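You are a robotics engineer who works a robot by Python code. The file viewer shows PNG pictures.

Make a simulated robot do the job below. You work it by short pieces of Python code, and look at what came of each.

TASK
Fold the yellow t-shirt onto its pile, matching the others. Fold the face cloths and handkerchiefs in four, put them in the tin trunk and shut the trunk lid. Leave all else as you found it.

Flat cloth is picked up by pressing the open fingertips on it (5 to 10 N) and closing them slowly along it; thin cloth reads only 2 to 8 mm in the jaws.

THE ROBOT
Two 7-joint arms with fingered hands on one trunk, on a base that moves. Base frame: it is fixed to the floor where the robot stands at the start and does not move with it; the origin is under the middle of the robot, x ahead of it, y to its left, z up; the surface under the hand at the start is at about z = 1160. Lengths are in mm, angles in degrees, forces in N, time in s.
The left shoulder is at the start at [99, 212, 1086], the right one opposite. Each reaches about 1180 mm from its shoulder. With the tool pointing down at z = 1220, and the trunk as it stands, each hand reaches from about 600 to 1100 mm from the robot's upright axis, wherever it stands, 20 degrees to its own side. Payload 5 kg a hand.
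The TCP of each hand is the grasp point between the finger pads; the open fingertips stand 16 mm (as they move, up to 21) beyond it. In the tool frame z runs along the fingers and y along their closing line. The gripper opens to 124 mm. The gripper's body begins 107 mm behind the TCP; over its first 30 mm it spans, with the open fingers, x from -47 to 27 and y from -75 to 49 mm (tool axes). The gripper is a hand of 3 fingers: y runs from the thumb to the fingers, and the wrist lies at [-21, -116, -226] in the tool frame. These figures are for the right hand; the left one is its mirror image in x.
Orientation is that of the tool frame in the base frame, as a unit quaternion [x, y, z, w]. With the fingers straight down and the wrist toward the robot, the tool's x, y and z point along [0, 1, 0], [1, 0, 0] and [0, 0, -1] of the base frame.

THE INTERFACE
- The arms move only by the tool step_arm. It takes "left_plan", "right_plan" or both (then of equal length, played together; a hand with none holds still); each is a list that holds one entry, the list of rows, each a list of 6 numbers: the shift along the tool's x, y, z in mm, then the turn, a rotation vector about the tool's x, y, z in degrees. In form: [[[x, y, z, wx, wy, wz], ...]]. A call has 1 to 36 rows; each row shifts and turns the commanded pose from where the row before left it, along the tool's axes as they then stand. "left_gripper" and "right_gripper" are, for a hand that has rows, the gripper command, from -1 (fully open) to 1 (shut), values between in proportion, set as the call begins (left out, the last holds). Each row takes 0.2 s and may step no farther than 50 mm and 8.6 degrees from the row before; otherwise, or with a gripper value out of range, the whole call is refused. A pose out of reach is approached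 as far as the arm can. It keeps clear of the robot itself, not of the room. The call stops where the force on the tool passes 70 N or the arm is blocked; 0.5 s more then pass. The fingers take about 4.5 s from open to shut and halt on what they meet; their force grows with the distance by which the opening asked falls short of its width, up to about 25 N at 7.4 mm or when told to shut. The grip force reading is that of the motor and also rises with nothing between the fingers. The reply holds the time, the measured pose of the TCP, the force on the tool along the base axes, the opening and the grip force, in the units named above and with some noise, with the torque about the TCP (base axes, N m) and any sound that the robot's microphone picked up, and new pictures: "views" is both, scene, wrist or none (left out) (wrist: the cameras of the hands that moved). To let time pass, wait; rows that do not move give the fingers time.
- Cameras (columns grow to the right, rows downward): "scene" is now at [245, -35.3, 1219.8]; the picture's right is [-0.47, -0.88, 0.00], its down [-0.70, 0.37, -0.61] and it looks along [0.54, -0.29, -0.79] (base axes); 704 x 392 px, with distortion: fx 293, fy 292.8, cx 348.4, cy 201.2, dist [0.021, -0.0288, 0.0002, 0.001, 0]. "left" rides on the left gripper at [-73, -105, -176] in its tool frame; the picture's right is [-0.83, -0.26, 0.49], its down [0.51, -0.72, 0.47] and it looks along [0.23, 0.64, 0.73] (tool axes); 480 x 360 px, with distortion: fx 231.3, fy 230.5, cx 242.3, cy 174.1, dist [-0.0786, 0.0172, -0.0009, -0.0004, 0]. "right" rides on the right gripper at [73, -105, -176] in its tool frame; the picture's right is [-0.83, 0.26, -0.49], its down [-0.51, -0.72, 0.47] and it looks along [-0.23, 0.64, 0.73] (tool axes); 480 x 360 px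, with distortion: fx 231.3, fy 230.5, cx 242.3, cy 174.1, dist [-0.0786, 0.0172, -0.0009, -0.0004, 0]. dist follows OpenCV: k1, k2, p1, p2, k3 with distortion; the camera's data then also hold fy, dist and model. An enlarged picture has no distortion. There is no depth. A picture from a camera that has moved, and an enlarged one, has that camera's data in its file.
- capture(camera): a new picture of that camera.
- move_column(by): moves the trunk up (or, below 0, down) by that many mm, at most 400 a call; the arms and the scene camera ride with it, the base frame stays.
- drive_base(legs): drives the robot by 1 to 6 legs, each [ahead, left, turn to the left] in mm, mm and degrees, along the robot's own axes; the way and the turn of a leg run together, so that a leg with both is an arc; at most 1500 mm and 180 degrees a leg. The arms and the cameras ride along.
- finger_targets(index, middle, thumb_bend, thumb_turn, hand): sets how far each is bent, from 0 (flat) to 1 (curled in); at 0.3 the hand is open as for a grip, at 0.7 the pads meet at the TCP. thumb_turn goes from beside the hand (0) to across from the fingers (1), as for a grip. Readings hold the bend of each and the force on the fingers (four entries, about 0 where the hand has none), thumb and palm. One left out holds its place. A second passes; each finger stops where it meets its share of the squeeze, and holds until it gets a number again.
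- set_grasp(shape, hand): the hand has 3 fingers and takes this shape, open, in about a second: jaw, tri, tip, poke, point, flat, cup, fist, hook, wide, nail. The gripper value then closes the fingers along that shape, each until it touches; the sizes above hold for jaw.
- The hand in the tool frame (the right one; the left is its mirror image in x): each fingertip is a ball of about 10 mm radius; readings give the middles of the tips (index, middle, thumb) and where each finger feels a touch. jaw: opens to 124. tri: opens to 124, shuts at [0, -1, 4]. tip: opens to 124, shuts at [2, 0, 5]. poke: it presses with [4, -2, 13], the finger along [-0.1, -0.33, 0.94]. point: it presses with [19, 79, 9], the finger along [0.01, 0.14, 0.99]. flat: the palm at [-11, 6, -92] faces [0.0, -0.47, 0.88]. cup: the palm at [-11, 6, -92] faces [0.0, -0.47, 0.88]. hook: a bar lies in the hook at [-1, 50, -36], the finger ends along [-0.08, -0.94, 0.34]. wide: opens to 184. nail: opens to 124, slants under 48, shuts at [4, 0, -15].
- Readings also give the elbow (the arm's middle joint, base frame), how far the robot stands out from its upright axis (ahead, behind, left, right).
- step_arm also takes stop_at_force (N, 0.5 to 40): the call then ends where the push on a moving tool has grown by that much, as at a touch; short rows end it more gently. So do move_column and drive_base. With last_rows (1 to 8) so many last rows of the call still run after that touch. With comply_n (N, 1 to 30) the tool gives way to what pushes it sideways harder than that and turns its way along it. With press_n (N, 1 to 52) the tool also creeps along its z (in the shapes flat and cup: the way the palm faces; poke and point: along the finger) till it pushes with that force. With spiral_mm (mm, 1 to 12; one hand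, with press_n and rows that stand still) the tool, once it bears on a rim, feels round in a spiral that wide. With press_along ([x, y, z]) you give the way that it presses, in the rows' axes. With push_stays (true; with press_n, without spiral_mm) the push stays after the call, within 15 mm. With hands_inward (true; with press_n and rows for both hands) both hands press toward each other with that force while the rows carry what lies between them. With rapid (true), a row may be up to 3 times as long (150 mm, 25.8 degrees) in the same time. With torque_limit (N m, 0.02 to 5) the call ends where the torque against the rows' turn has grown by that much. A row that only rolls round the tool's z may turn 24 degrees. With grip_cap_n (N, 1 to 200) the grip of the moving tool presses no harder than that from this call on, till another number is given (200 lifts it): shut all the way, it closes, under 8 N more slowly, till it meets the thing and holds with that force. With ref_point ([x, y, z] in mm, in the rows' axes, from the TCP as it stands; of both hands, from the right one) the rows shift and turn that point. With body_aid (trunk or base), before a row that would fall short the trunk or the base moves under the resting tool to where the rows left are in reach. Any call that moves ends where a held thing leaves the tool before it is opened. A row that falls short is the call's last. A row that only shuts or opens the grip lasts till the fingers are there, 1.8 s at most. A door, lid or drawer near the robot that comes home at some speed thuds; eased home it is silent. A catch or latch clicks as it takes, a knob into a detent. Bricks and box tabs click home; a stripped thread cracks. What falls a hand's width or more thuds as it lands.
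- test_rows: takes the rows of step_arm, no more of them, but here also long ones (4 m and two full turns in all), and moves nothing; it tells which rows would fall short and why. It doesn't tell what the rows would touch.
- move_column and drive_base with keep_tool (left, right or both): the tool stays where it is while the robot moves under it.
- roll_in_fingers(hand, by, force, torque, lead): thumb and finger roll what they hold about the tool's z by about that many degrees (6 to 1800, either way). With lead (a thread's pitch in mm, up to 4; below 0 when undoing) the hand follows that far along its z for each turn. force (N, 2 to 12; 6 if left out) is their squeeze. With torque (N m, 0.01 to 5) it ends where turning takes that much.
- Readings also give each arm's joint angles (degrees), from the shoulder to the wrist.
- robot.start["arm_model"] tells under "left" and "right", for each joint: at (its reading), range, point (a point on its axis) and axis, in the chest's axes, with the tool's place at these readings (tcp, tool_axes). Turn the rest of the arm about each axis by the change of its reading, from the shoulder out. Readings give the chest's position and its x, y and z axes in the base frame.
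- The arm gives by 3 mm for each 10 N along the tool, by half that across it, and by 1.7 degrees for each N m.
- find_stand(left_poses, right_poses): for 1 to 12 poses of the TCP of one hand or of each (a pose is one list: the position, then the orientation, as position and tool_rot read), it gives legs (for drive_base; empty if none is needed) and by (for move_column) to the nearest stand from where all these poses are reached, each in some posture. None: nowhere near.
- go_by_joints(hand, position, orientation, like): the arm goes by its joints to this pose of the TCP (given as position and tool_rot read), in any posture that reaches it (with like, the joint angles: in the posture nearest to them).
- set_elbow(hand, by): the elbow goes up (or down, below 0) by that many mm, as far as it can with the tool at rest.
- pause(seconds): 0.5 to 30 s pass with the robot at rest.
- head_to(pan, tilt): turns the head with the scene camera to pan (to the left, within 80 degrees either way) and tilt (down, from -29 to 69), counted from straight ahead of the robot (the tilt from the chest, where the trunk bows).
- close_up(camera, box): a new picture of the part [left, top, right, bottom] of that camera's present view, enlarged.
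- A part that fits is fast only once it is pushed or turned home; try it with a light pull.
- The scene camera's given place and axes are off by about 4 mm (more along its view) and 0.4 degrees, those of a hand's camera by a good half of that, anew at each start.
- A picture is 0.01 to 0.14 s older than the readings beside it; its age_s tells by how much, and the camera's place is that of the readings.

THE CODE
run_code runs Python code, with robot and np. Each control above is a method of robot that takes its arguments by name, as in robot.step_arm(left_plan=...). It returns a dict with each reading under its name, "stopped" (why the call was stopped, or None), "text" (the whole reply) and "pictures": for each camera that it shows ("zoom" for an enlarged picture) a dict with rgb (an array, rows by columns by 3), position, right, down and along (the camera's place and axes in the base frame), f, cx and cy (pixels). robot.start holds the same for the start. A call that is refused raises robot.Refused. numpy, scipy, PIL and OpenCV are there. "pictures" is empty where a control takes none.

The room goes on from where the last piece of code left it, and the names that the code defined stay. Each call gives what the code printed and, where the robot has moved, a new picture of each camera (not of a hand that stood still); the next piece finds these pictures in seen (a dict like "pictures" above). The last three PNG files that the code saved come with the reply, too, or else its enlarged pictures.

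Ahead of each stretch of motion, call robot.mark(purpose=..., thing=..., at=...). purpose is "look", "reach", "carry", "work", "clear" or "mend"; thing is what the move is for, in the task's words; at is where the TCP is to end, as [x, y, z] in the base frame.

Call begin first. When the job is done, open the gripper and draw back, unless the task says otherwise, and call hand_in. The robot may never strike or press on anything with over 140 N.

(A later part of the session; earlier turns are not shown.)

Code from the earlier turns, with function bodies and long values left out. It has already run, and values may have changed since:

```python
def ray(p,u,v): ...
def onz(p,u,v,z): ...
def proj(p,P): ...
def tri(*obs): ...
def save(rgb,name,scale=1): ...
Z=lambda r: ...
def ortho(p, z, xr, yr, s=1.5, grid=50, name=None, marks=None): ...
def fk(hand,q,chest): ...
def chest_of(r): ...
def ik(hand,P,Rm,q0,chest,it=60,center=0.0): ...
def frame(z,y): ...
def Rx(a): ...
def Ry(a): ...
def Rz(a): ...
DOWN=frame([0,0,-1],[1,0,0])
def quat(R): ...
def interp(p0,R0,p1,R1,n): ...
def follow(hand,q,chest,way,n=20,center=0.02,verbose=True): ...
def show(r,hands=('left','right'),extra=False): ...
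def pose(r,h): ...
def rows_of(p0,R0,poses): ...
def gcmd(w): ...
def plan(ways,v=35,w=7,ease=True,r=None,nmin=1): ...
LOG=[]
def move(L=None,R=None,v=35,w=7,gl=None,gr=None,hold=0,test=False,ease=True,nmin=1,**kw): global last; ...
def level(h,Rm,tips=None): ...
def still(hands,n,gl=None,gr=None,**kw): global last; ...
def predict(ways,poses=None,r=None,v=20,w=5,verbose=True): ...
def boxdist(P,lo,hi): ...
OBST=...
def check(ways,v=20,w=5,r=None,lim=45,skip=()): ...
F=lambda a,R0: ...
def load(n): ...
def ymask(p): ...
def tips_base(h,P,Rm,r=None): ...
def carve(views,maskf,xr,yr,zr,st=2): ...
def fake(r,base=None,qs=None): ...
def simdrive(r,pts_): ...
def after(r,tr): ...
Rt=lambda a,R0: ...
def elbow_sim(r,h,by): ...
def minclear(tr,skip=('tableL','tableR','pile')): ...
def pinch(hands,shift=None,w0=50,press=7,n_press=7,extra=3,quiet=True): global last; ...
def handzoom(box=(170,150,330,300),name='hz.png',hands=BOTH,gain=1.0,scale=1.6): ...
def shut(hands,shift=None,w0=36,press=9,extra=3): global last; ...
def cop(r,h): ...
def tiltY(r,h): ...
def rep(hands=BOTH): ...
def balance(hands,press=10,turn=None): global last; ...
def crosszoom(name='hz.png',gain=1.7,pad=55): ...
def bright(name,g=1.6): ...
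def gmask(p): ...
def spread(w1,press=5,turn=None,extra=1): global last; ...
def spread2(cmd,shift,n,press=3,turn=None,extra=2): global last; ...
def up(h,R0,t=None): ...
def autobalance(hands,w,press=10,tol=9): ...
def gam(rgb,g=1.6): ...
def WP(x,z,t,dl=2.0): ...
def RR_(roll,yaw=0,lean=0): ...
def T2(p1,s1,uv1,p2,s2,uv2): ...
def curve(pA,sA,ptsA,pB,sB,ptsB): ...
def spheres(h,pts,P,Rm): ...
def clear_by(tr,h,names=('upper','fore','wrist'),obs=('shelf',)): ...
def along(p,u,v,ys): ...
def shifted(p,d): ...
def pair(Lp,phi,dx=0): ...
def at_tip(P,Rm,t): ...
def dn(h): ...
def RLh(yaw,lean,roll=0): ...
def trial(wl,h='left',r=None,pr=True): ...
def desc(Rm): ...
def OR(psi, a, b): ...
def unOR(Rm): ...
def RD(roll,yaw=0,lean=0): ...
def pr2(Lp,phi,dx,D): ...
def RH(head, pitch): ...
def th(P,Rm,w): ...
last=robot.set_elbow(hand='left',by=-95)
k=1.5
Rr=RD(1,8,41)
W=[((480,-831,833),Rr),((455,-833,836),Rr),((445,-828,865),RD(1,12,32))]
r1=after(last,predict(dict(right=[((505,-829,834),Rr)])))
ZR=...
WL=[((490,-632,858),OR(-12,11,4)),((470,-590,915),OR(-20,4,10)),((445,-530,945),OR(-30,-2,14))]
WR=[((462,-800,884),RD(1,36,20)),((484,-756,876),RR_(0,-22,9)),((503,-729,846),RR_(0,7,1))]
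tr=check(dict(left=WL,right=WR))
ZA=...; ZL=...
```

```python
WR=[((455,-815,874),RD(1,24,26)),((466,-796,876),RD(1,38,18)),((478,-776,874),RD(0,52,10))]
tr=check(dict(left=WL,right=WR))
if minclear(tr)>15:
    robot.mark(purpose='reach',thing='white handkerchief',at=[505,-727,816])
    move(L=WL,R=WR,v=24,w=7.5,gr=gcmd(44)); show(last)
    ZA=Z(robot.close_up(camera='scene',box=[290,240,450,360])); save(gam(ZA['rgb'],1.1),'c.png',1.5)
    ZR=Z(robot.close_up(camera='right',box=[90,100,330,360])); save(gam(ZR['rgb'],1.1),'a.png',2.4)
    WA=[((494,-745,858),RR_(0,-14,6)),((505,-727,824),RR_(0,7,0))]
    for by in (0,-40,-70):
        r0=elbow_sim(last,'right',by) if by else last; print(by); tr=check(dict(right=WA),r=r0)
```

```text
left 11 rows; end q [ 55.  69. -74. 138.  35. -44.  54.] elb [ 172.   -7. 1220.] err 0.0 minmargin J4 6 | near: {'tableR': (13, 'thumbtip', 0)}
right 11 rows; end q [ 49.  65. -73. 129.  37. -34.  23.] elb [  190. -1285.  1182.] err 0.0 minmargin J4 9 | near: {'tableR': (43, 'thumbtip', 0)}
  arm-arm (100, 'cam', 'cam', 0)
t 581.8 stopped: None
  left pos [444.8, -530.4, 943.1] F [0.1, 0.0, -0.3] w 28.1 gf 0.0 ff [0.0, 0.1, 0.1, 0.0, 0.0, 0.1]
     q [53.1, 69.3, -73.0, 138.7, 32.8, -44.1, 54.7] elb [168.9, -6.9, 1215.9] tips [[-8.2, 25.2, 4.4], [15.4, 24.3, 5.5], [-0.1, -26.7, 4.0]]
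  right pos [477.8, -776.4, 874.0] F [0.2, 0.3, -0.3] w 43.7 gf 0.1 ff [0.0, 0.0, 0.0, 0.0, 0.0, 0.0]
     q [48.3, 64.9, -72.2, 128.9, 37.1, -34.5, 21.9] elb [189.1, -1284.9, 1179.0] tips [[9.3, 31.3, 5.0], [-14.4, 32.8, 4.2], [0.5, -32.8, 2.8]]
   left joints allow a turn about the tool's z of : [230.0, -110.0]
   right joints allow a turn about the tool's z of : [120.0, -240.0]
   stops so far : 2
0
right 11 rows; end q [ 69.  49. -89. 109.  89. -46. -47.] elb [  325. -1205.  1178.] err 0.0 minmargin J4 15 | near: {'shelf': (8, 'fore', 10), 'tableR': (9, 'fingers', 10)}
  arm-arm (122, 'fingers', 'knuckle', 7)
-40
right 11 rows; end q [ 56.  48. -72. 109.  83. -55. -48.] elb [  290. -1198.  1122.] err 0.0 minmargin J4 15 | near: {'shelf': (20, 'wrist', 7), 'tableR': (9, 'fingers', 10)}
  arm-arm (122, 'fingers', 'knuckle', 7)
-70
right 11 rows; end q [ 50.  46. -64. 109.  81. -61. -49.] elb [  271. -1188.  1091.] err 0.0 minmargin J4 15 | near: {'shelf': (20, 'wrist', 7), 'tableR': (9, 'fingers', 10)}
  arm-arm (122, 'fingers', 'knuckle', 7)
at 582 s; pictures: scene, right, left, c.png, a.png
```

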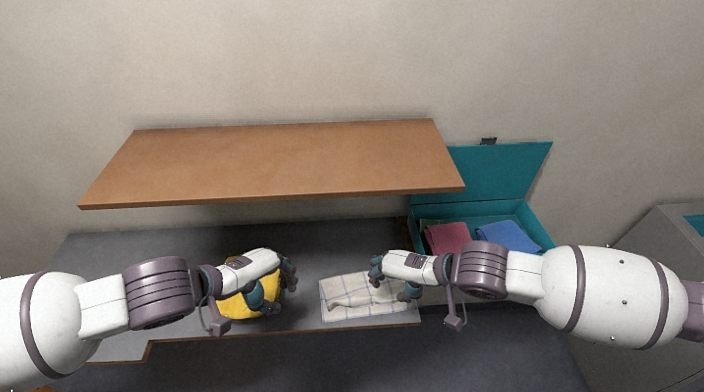

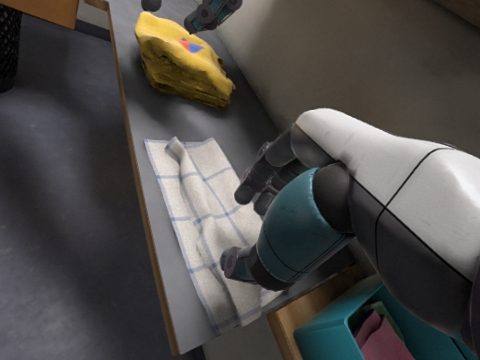

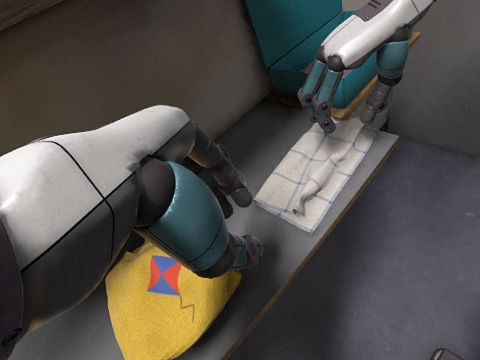

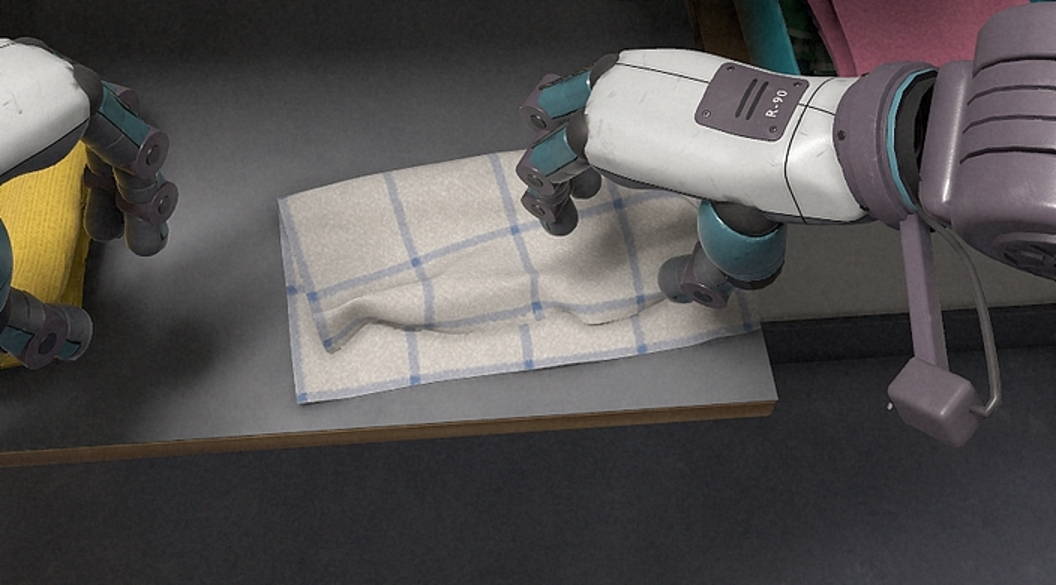

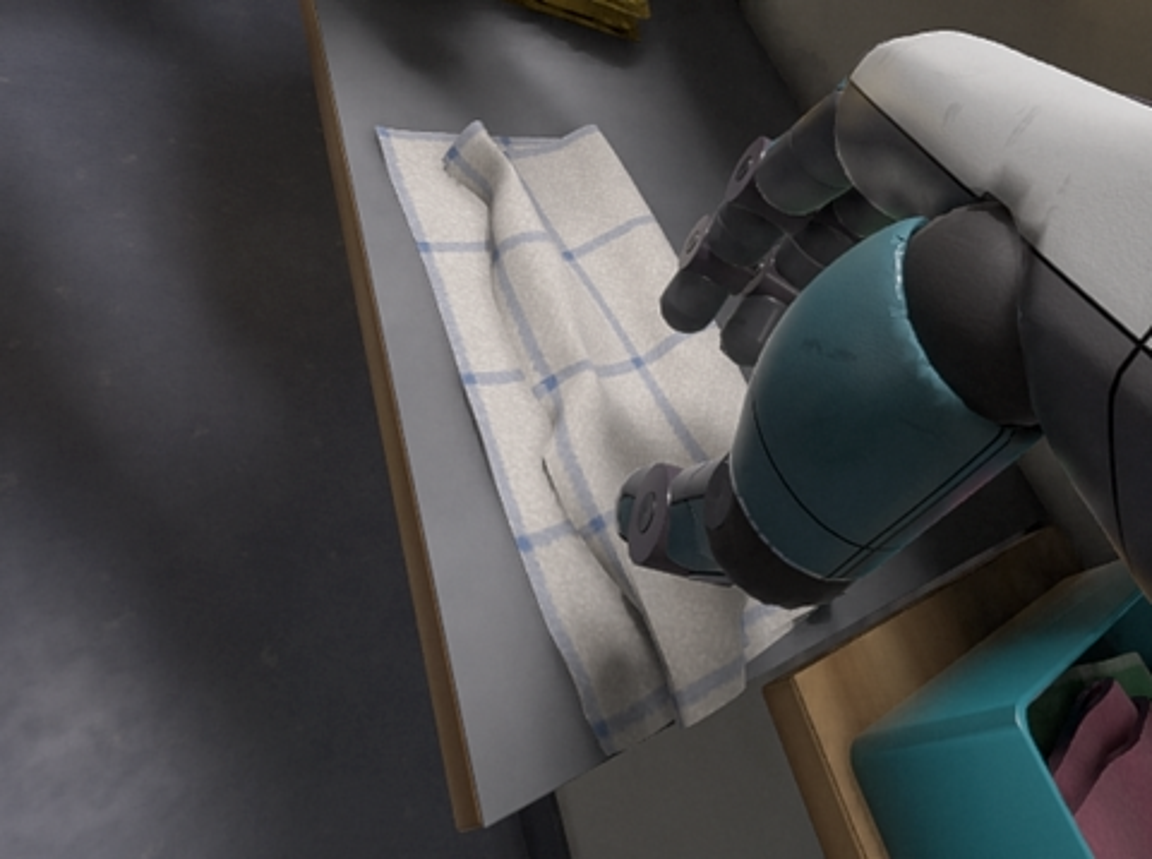

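```python
last=robot.set_elbow(hand='right',by=-55); LOG.append(last)
WA=[((494,-745,858),RR_(0,-14,6)),((507,-728,824),RR_(0,7,0))]
tr=check(dict(right=WA))
if minclear(tr)>15:
    move(R=WA,v=[22,12],w=7.5); show(last,['right'])
    still(['right'],7,press_n=9); rep(['right']); show(last,['right'])
    handzoom(box=(120,110,330,330),hands=('right',))
    ZA=Z(robot.close_up(camera='scene',box=[290,240,450,360])); save(gam(ZA['rgb'],1.1),'c.png',1.5)
```

```text
right 11 rows; end q [ 54.  47. -69. 109.  82. -58. -48.] elb [  283. -1195.  1110.] err 0.0 minmargin J4 15 | near: {'shelf': (19, 'wrist', 7), 'tableR': (9, 'fingers', 10)}
  arm-arm (123, 'fingers', 'knuckle', 7)
t 585.1 stopped: None
  right pos [506.6, -727.0, 823.9] F [0.2, 0.0, -0.4] w 43.7 gf 0.1 ff [0.0, 0.0, 0.0, 0.0, 0.0, 0.0]
     q [53.1, 47.2, -68.3, 109.0, 82.3, -57.7, -48.9] elb [281.0, -1193.9, 1107.0] tips [[9.3, 31.3, 5.0], [-14.4, 32.8, 4.2], [-0.3, -33.4, 4.1]]
   right joints allow a turn about the tool's z of : [190.0, -170.0]
   stops so far : 2
[('right', 'cop', [5.8, 13.0, 9.7], 'tilt 0.44', 'z', 815.2, 'ff', [0.8, 0.1, 0.0, 0.0, 0.9])]
t 587.0 stopped: None
  right pos [507.6, -726.8, 815.2] F [-0.6, -0.6, 9.7] w 44.2 gf 0.0 ff [0.8, 0.1, 0.0, 0.0, 0.9, 0.1]
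     q [52.6, 46.9, -68.3, 108.0, 82.2, -57.2, -49.6] elb [280.1, -1191.0, 1103.1] tips [[7.9, 31.3, 5.3], [-14.4, 32.8, 4.2], [0.3, -32.9, 3.2]]
   left_mean force : [0.07, 0.01, -0.31]
   right_mean force : [0.19, -0.15, 6.19]
   right_touch : [[14.6, 32.0, 16.3], None, [4.3, -37.5, 15.1]]
   right joints allow a turn about the tool's z of : [190.0, -170.0]
   stops so far : 2
at 587 s; pictures: scene, right, hz.png, c.png
```

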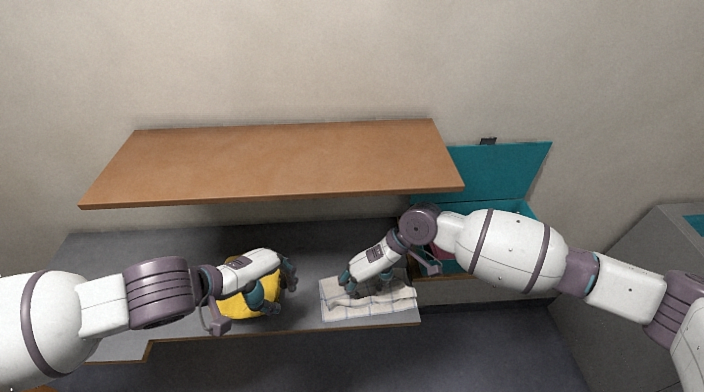

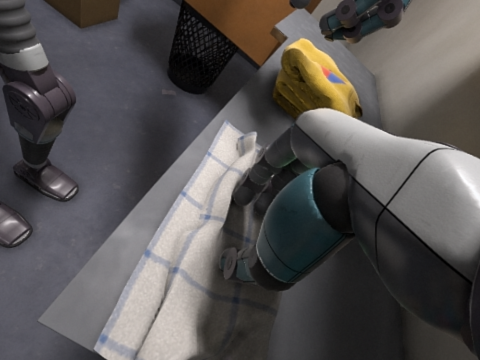

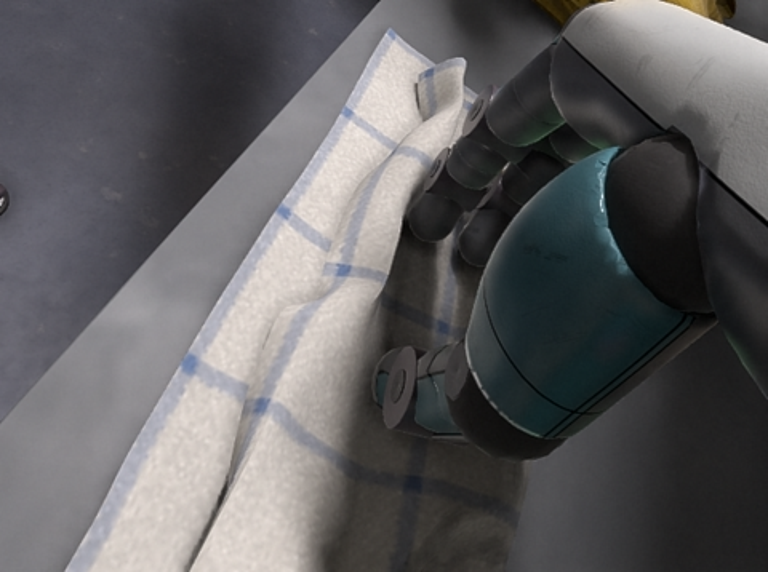

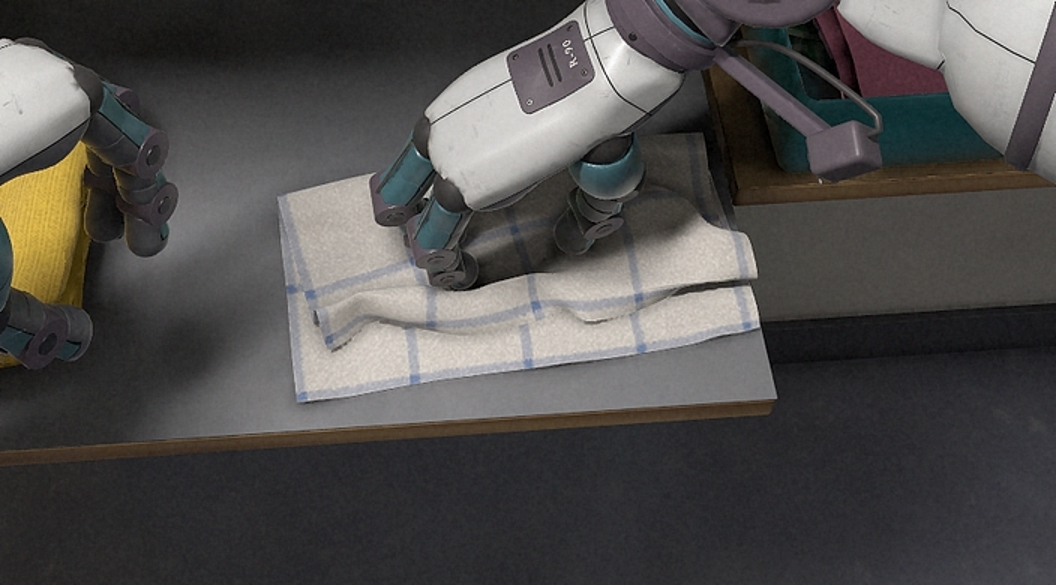

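```python
robot.mark(purpose='work',thing='white handkerchief',at=[507,-727,815])
shut(['right'],w0=44,press=9,extra=3)
handzoom(box=(120,110,330,330),hands=('right',))
ZA=Z(robot.close_up(camera='scene',box=[305,250,435,340])); save(gam(ZA['rgb'],1.1),'c.png',1.5)
```

```text
t 591.5 stopped: None
  right pos [507.4, -727.5, 816.0] F [-0.1, -2.1, 8.5] w 0.0 gf 24.6 ff [0.0, 0.1, 0.0, 0.1, 6.6, 0.0]
     q [52.7, 46.9, -68.4, 108.2, 81.6, -57.4, -49.1] elb [279.9, -1191.9, 1103.9] tips [[10.1, 2.6, 5.2], [-16.0, 1.2, 4.0], [-0.2, -13.0, 3.8]]
   left_mean force : [0.02, 0.01, -0.29]
   right_mean force : [0.08, -2.15, 8.45]
   right_touch : [None, None, [4.2, -17.9, 17.1]]
   right joints allow a turn about the tool's z of : [190.0, -170.0]
   stops so far : 2
at 592 s; pictures: scene, right, hz.png, c.png
```

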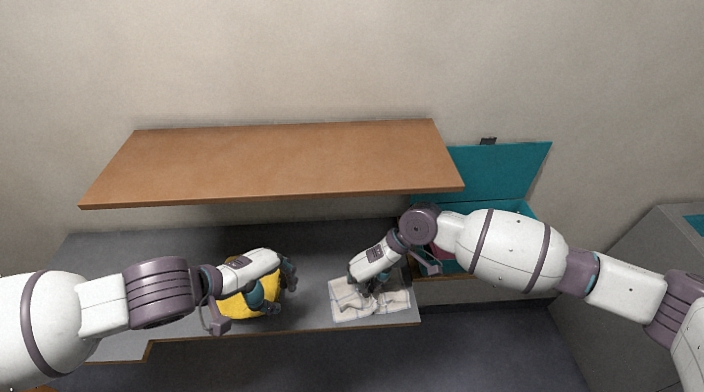

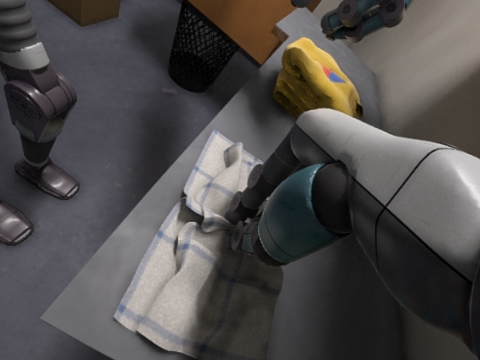

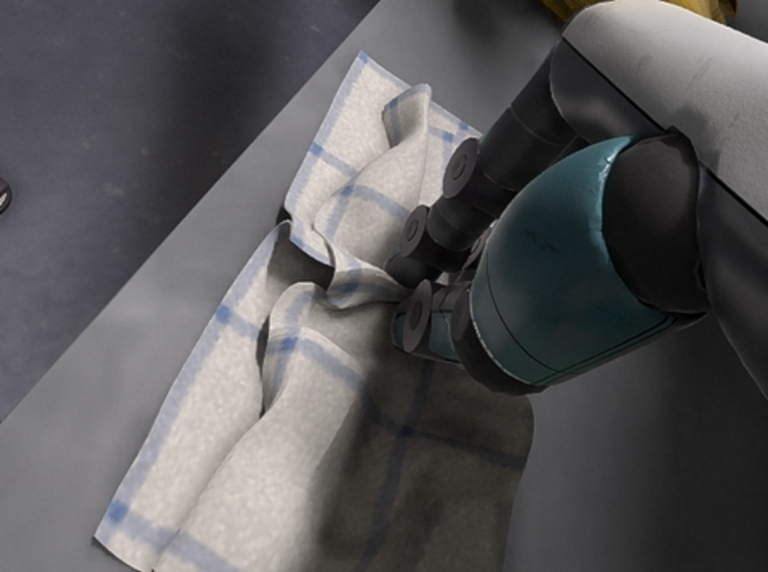

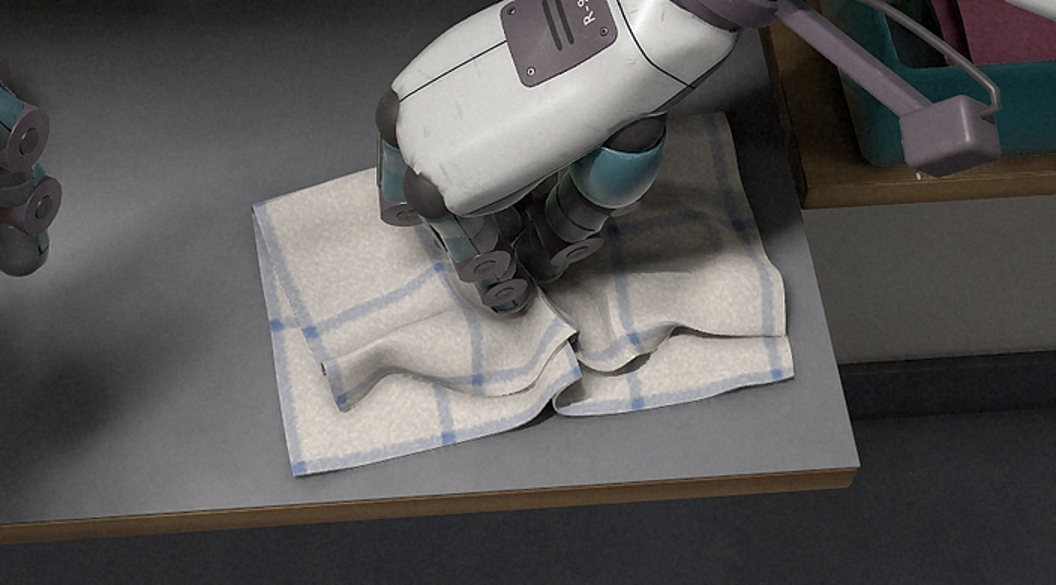

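```python
WU=[((499,-728,834),RR_(0,7,2)),((478,-732,866),RR_(4,3,4)),((455,-740,903),RR_(7,-4,5)),((443,-763,942),RR_(10,-17,4)),((445,-800,952),RR_(10,-32,3))]
tr=check(dict(right=WU))
if minclear(tr)>11:
    robot.mark(purpose='carry',thing='white handkerchief',at=[445,-800,952])
    move(R=WU,v=[8,12,14,16,16],w=6,hold=3); show(last,['right'])
    ZA=Z(robot.close_up(camera='scene',box=[350,230,470,350])); save(gam(ZA['rgb'],1.2),'c.png',1.5)
    ZL=Z(robot.close_up(camera='left',box=[270,0,440,170])); save(gam(ZL['rgb'],1.3),'b.png',2.2)
    handzoom(box=(120,130,360,340),hands=('right',))
```

```text
right 12 rows; end q [ 37.  72. -53. 137.  52. -37.   6.] elb [  135. -1311.  1207.] err 0.0 minmargin J4 7 | near: {'shelf': (10, 'wrist', 2), 'tableR': (8, 'fingers', 0)}
  arm-arm (109, 'fingers', 'knuckle', 3)
at 592 s; pictures: none, as the robot has not moved
```

```python
WU=[((498,-728,832),RR_(0,6,3)),((475,-732,864),RR_(5,1,6)),((452,-740,903),RR_(8,-6,6)),((442,-763,942),RR_(10,-18,4)),((445,-800,952),RR_(10,-32,3))]
tr=check(dict(right=WU))
if minclear(tr)>14:
    robot.mark(purpose='carry',thing='white handkerchief',at=[445,-800,952])
    move(R=WU,v=[8,12,14,16,16],w=6,hold=3); show(last,['right'])
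    ZA=Z(robot.close_up(camera='scene',box=[350,230,470,350])); save(gam(ZA['rgb'],1.2),'c.png',1.5)
    ZL=Z(robot.close_up(camera='left',box=[270,0,440,170])); save(gam(ZL['rgb'],1.3),'b.png',2.2)
    handzoom(box=(120,130,360,340),hands=('right',))
```

```text
right 12 rows; end q [ 36.  72. -53. 137.  52. -37.   6.] elb [  134. -1311.  1206.] err 0.0 minmargin J4 7 | near: {'shelf': (19, 'wrist', 2), 'tableR': (7, 'fingers', 0)}
  arm-arm (110, 'fingers', 'knuckle', 3)
  ! right off by 4.9 mm 0.4 deg
t 595.4 stopped: None
  right pos [445.1, -800.4, 947.1] F [0.2, 0.4, -0.3] w 0.0 gf 25.5 ff [0.0, 0.0, 0.0, 0.0, 0.1, 0.0]
     q [35.0, 71.1, -52.1, 136.9, 52.6, -36.7, 4.6] elb [133.1, -1310.1, 1202.1] tips [[9.8, 3.7, 5.1], [-16.1, 0.8, 2.9], [-0.5, -12.2, 3.3]]
   left_mean force : [0.02, 0.1, -0.26]
   right_mean force : [0.23, 0.19, -0.33]
   right joints allow a turn about the tool's z of : [30.0, -240.0]
   stops so far : 2
at 596 s; pictures: scene, right, c.png, b.png, hz.png
```

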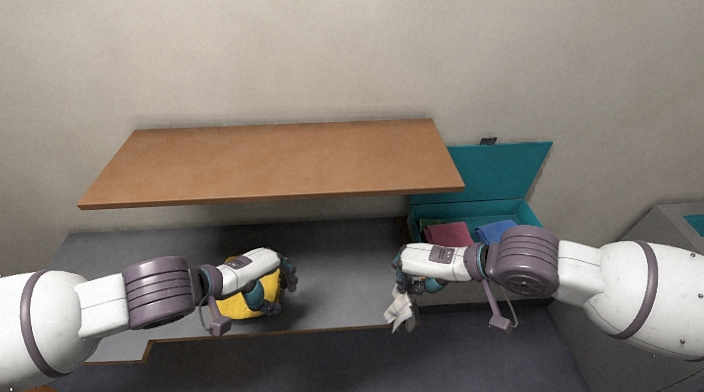

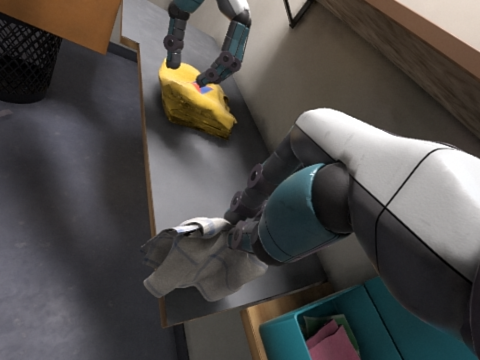

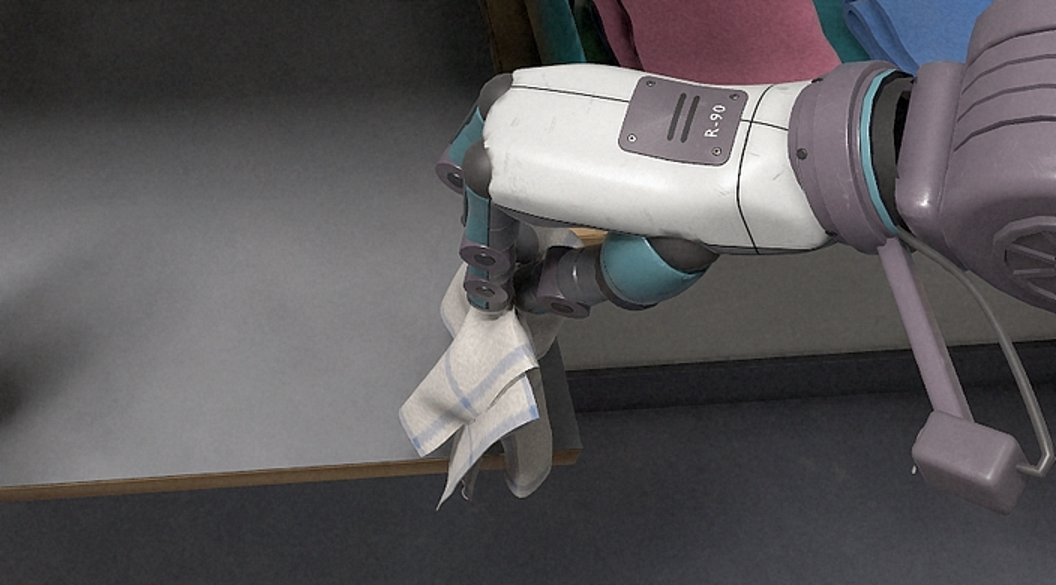

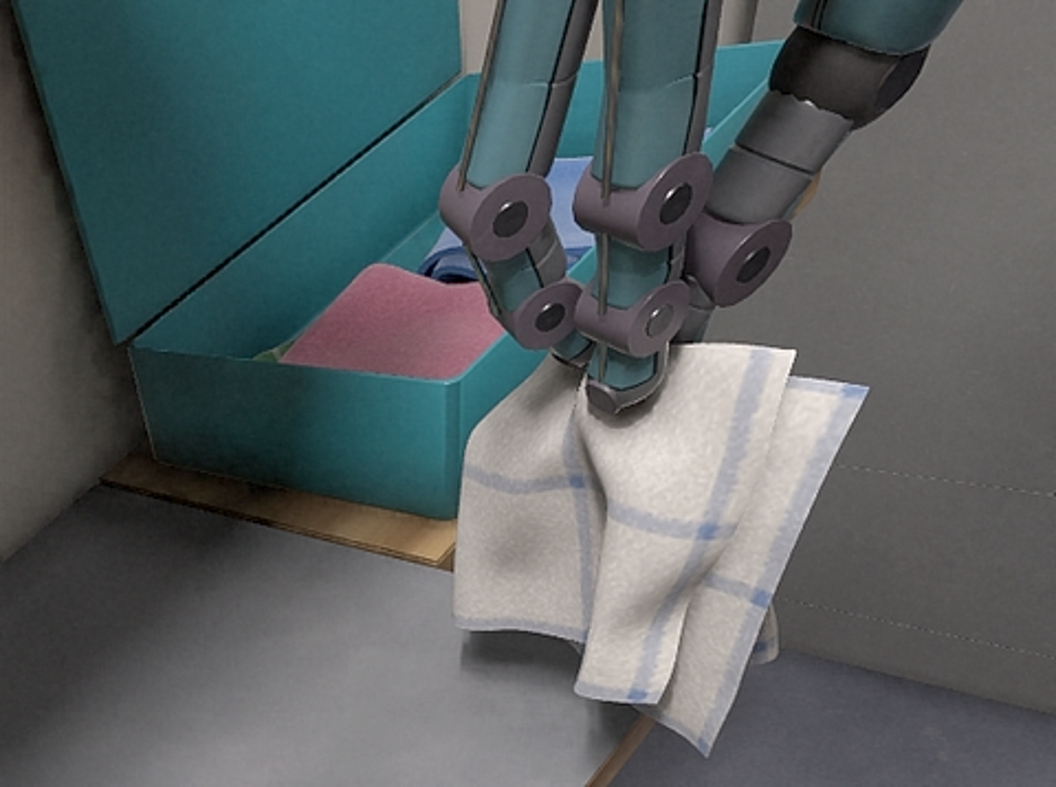

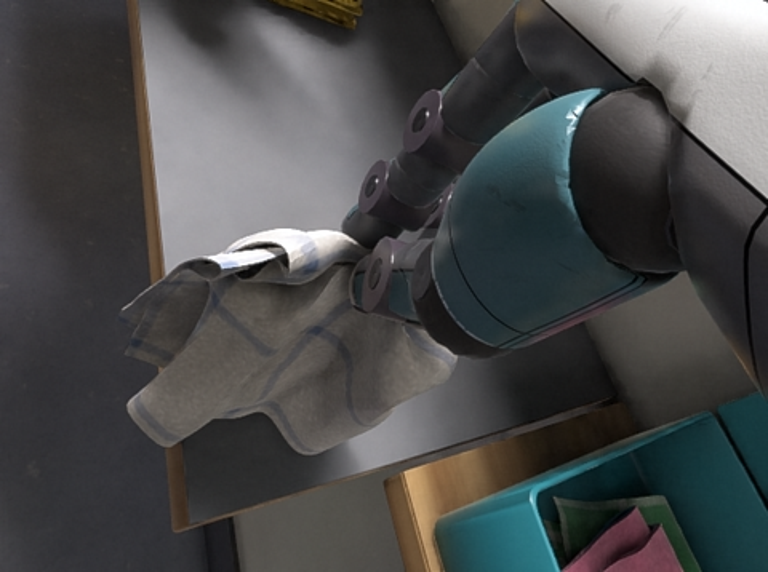

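```python
yS=-1147
WR=[((456,-900,946),RR_(6,-58,2)),((476,-1040,936),RR_(1,-84,0)),((498,-1132,916),DOWN),((530,yS,905),DOWN),((560,yS,903),DOWN),((597,yS,889),DOWN),((632,yS,873),DOWN),((660,yS,861),DOWN),((675,yS,856),DOWN)]
tr=check(dict(right=WR))
ps=move(R=WR,v=[30,30,24,16,14,14,14,12,10],w=7,test=True)
robot.mark(purpose='carry',thing='white handkerchief',at=[675,yS,856])
move(R=WR,v=[30,30,24,16,14,14,14,12,10],w=7,hold=2); show(last,['right'])
ZA=Z(robot.close_up(camera='scene',box=[410,170,590,300])); save(gam(ZA['rgb'],1.2),'c.png',1.5)
ZR=Z(robot.close_up(camera='right',box=[60,130,360,360])); save(gam(ZR['rgb'],1.2),'a.png',2.2)
```

```text
right 28 rows; end q [ 33.  66. -37.  97.  48. -46.  30.] elb [  145. -1296.  1173.] err 0.0 minmargin J4 5 | near: {'wall': (19, 'knuckle', 27), 'lid': (-1, 'knuckle', 27), 'trF': (7, 'thumbtip', 22), 'trB': (5, 'knuckle', 27)}
  arm-arm (187, 'knuckle', 'knuckle', 0)
28 rows; every row is in reach
right fingertips at the last pose, as now bent (base frame): [[679.0, -1137.0, 851.0], [676.0, -1163.0, 853.0], [663.0, -1147.0, 852.0]]
t 601.9 stopped: None
  right pos [674.2, -1147.5, 856.1] F [-0.1, 0.4, -0.5] w 0.0 gf 24.9 ff [0.0, 0.0, 0.1, 0.1, 0.0, 0.0]
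     q [34.4, 67.0, -39.1, 97.0, 48.5, -45.7, 30.5] elb [147.1, -1297.9, 1179.1] tips [[9.8, 3.7, 5.1], [-16.1, 0.8, 2.9], [-0.5, -12.2, 3.3]]
   left_mean force : [0.02, 0.14, -0.3]
   right_mean force : [-0.02, 0.37, -0.47]
   right joints allow a turn about the tool's z of : [150.0, -180.0]
   stops so far : 2
at 602 s; pictures: scene, right, c.png, a.png
```

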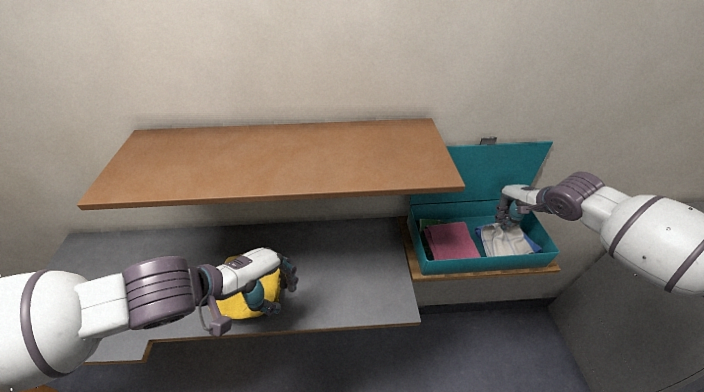

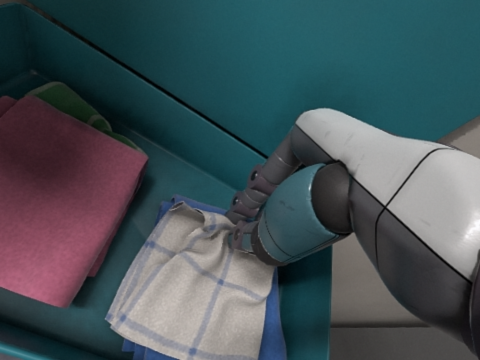

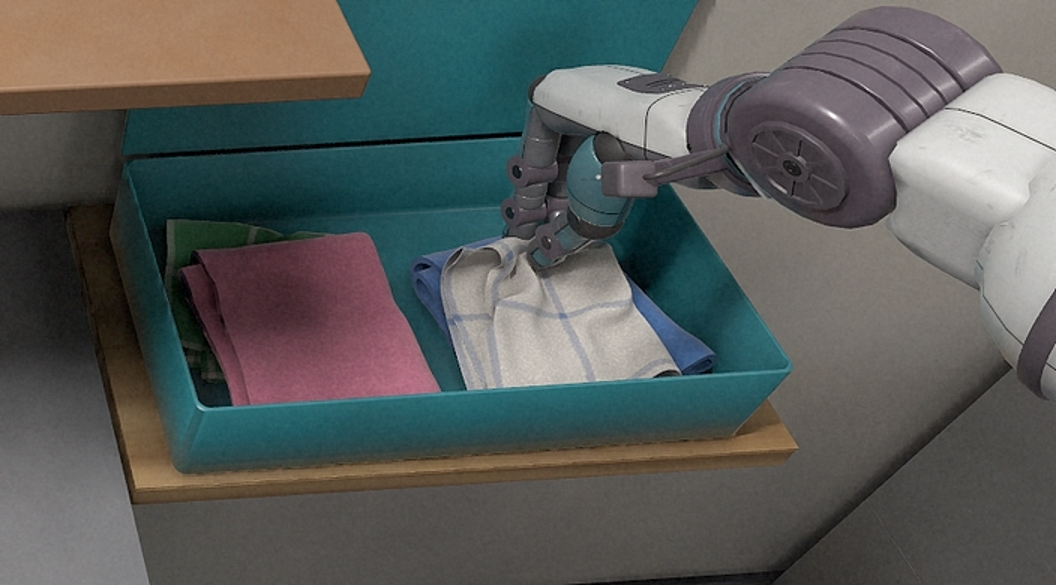

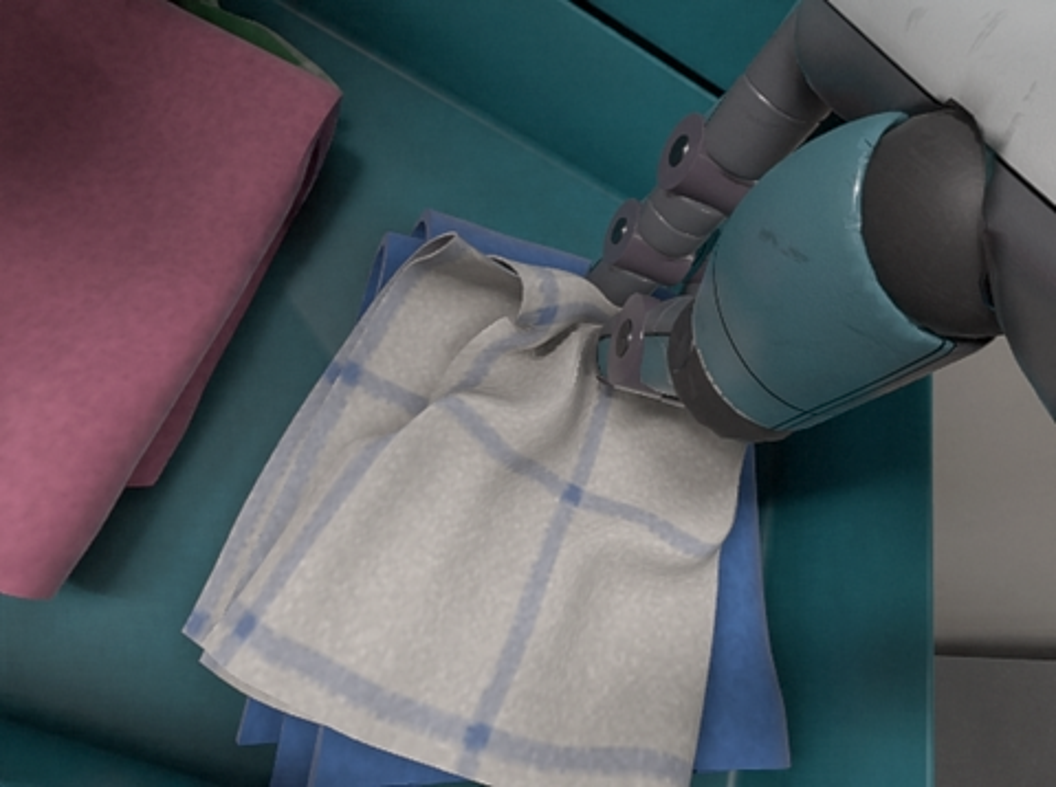

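```python
robot.mark(purpose='clear',thing='white handkerchief',at=[610,-1140,960])
move(R=[((667,yS,856),F(-3,DOWN))],v=3,w=3,gr=gcmd(24),nmin=6); show(last,['right'])
WR=[((664,yS,888),F(-2,DOWN)),((610,-1140,960),F(6,DOWN))]
tr=check(dict(right=WR))
move(R=WR,v=[10,22],w=5,hold=1); show(last,['right'])
ZA=Z(robot.close_up(camera='scene',box=[400,120,590,300])); save(gam(ZA['rgb'],1.2),'c.png',1.5)
ZR=Z(robot.close_up(camera='right',box=[0,60,380,360])); save(gam(ZR['rgb'],1.2),'a.png',2.4)
```

```text
t 603.2 stopped: None
  right pos [667.8, -1146.5, 855.5] F [0.3, 0.3, -0.8] w 23.9 gf 0.0 ff [0.1, 0.0, 0.0, 0.1, 0.1, 0.1]
     q [35.3, 66.9, -39.5, 96.7, 51.1, -48.2, 29.4] elb [149.0, -1298.0, 1180.9] tips [[8.3, 22.5, 5.2], [-16.0, 22.3, 4.4], [0.4, -23.3, 4.2]]
   right joints allow a turn about the tool's z of : [150.0, -180.0]
   stops so far : 2
right 8 rows; end q [ 26.  84. -35. 115.  44. -40.  48.] elb [   87. -1341.  1300.] err 0.0 minmargin J4 29 | near: {'wall': (25, 'knuckle', 0), 'lid': (5, 'knuckle', 0), 'trB': (12, 'knuckle', 0)}
  arm-arm (493, 'cam', 'upper', 0)
t 605.6 stopped: None
  right pos [610.0, -1139.8, 960.5] F [0.0, 0.4, -0.4] w 23.9 gf 0.0 ff [0.1, 0.1, 0.0, 0.0, 0.0, 0.1]
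     q [25.8, 83.8, -34.2, 114.8, 44.0, -40.6, 48.0] elb [87.0, -1339.8, 1297.9] tips [[8.3, 22.5, 5.2], [-16.0, 22.3, 4.4], [0.4, -23.3, 4.2]]
   right joints allow a turn about the tool's z of : [130.0, -200.0]
   stops so far : 2
at 606 s; pictures: scene, right, c.png, a.png
```

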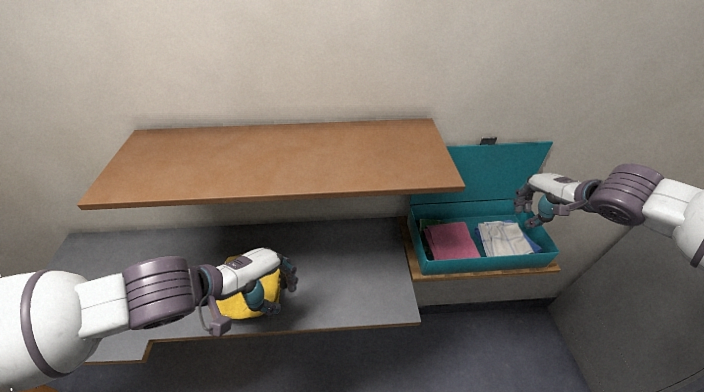

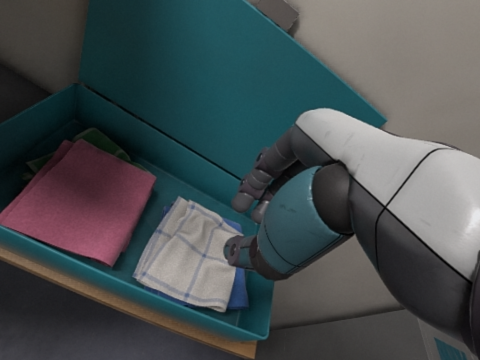

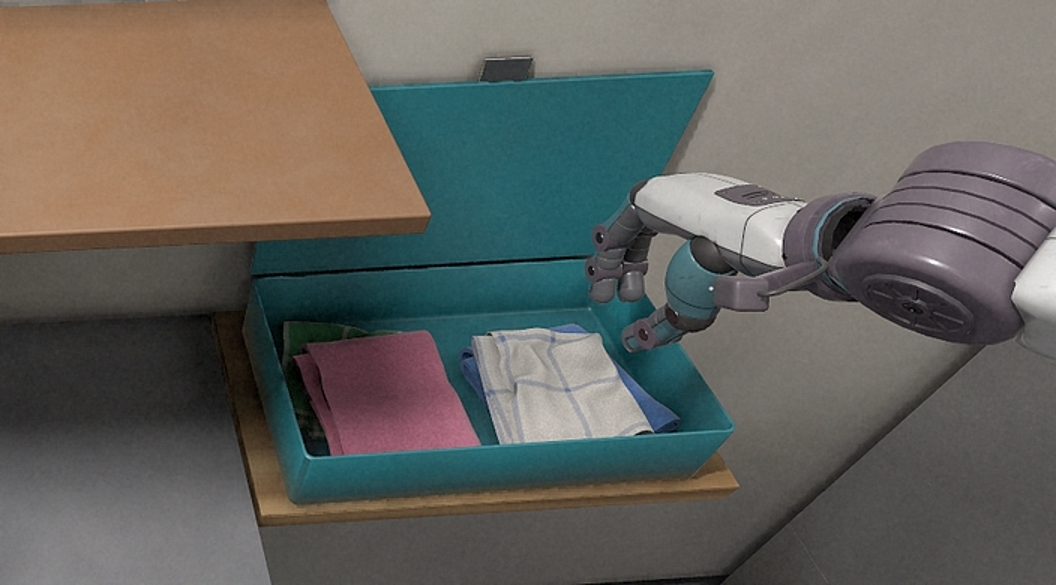

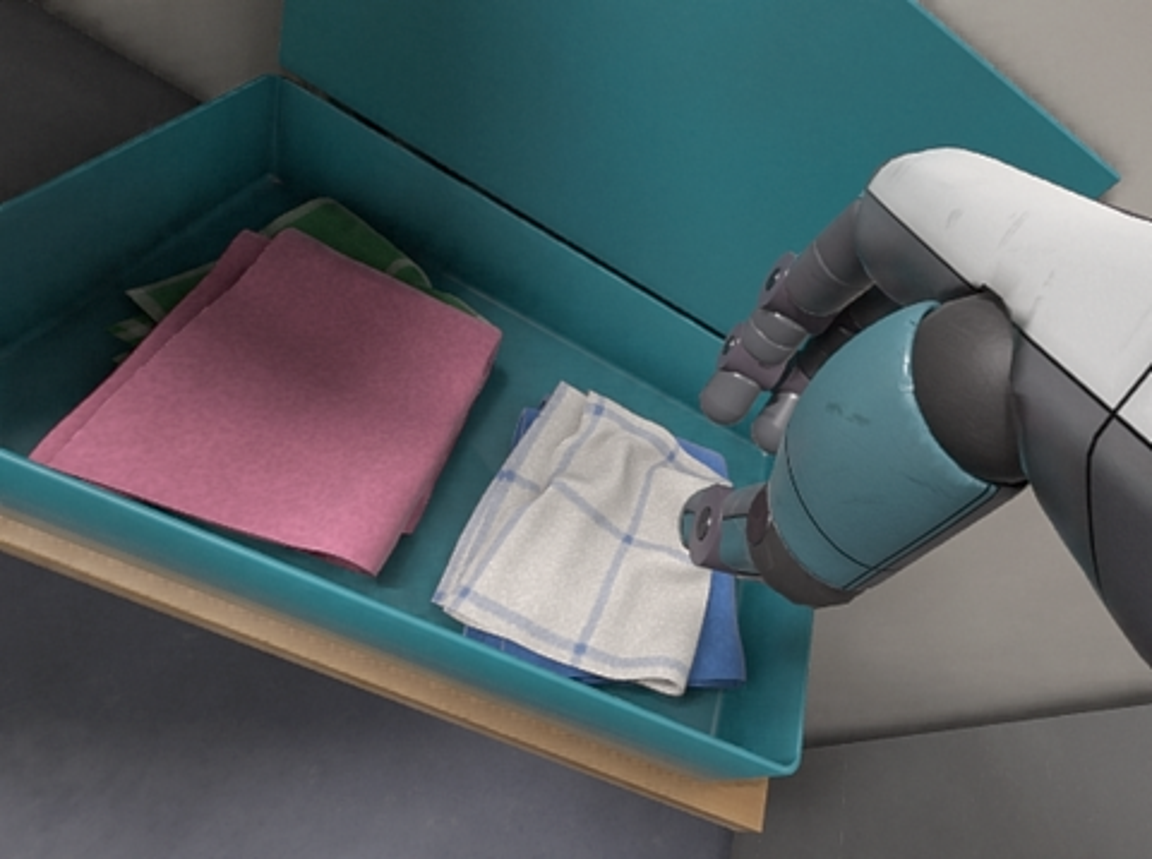

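```python
print(OBST)
S=robot.capture(camera='scene')['pictures']['scene']
RC=robot.capture(camera='right')['pictures']['right']
save(S['rgb'],'s.png',2)
save(RC['rgb'],'r.png',2)
ZA=Z(robot.close_up(camera='scene',box=[400,100,620,300]))
save(ZA['rgb'],'za.png',1)
print(last['text'])
```

```text
{'box': ([-200, 220, 510], [388, 800, 862]), 'shelf': ([527, -906, 1137], [770, -200, 1162]), 'bracket': ([680, -255, 1060], [770, -215, 1140]), 'wall': ([766, -3000, 0], [900, 3000, 3000]), 'tableL': ([377, -196, 780], [770, 192, 800]), 'tableR': ([420, -852, 780], [770, -196, 800]), 'pile': ([445, -515, 800], [628, -340, 882]), 'lid': ([746, -1246, 878], [774, -891, 1105]), 'cabinet': ([150, -2300, 0], [770, -1420, 900]), 'chair': ([-600, -1330, 0], [-80, -1180, 920]), 'seat': ([-620, -1300, 0], [-90, -850, 500]), 'bracketR': ([680, -882, 1060], [770, -845, 1140]), 'trF': ([552, -1246, 800], [557, -891, 878]), 'trL': ([548, -896, 800], [747, -891, 878]), 'trR': ([548, -1246, 800], [747, -1241, 878]), 'trB': ([746, -1246, 800], [751, -891, 878])}
time: 605.6
left_position: [444.8, -530.4, 942.9]
left_tool_rot: [0.858, 0.499, -0.072, 0.101]
left_wrist_force: [0.1, 0.1, -0.3]
left_moment: [-0.02, 0.0, 0.01]
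left_grip_width: 28.1
left_finger_force: 0.0
left_shape: jaw
left_bend: [0.6, 0.6, 0.61, 1.0]
left_finger forces: [0.0, 0.1, 0.0, 0.0, 0.0, 0.1]
left_fingertips: [[-8.2, 25.2, 4.4], [15.4, 24.3, 5.5], [-0.1, -26.7, 4.0]]
left_joint angles: [54.6, 69.4, -74.8, 138.6, 32.6, -43.8, 55.4]
left_elbow: [172.0, -7.1, 1220.0]
right_position: [610.0, -1139.8, 960.5]
right_tool_rot: [0.707, 0.705, 0.035, 0.037]
right_wrist_force: [0.0, 0.4, -0.4]
right_moment: [-0.03, -0.03, -0.03]
right_grip_width: 23.9
right_finger_force: 0.0
right_shape: jaw
right_bend: [0.63, 0.62, 0.63, 1.0]
right_finger forces: [0.1, 0.1, 0.0, 0.0, 0.0, 0.1]
right_fingertips: [[8.3, 22.5, 5.2], [-16.0, 22.3, 4.4], [0.4, -23.3, 4.2]]
right_joint angles: [25.8, 83.8, -34.2, 114.8, 44.0, -40.6, 48.0]
right_elbow: [87.0, -1339.8, 1297.9]
right joints allow a turn about the tool's z of: [130.0, -200.0]
trunk travel left (down, up): [-543.0, 21.0]
robot x, y, heading: [11.3, -655.6, 0.4]
stands out: [660.0, 260.0, 730.0, 770.0]
chest position: [14.7, -656.0, 1364.4]
chest axes: [[0.9794, 0.0092, -0.2019], [-0.0094, 1.0, 0.0], [0.2019, 0.0019, 0.9794]]
head pan, tilt: [-4.0, 45.9]
stops so far: 2
at 606 s; pictures: s.png, r.png, za.png
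```

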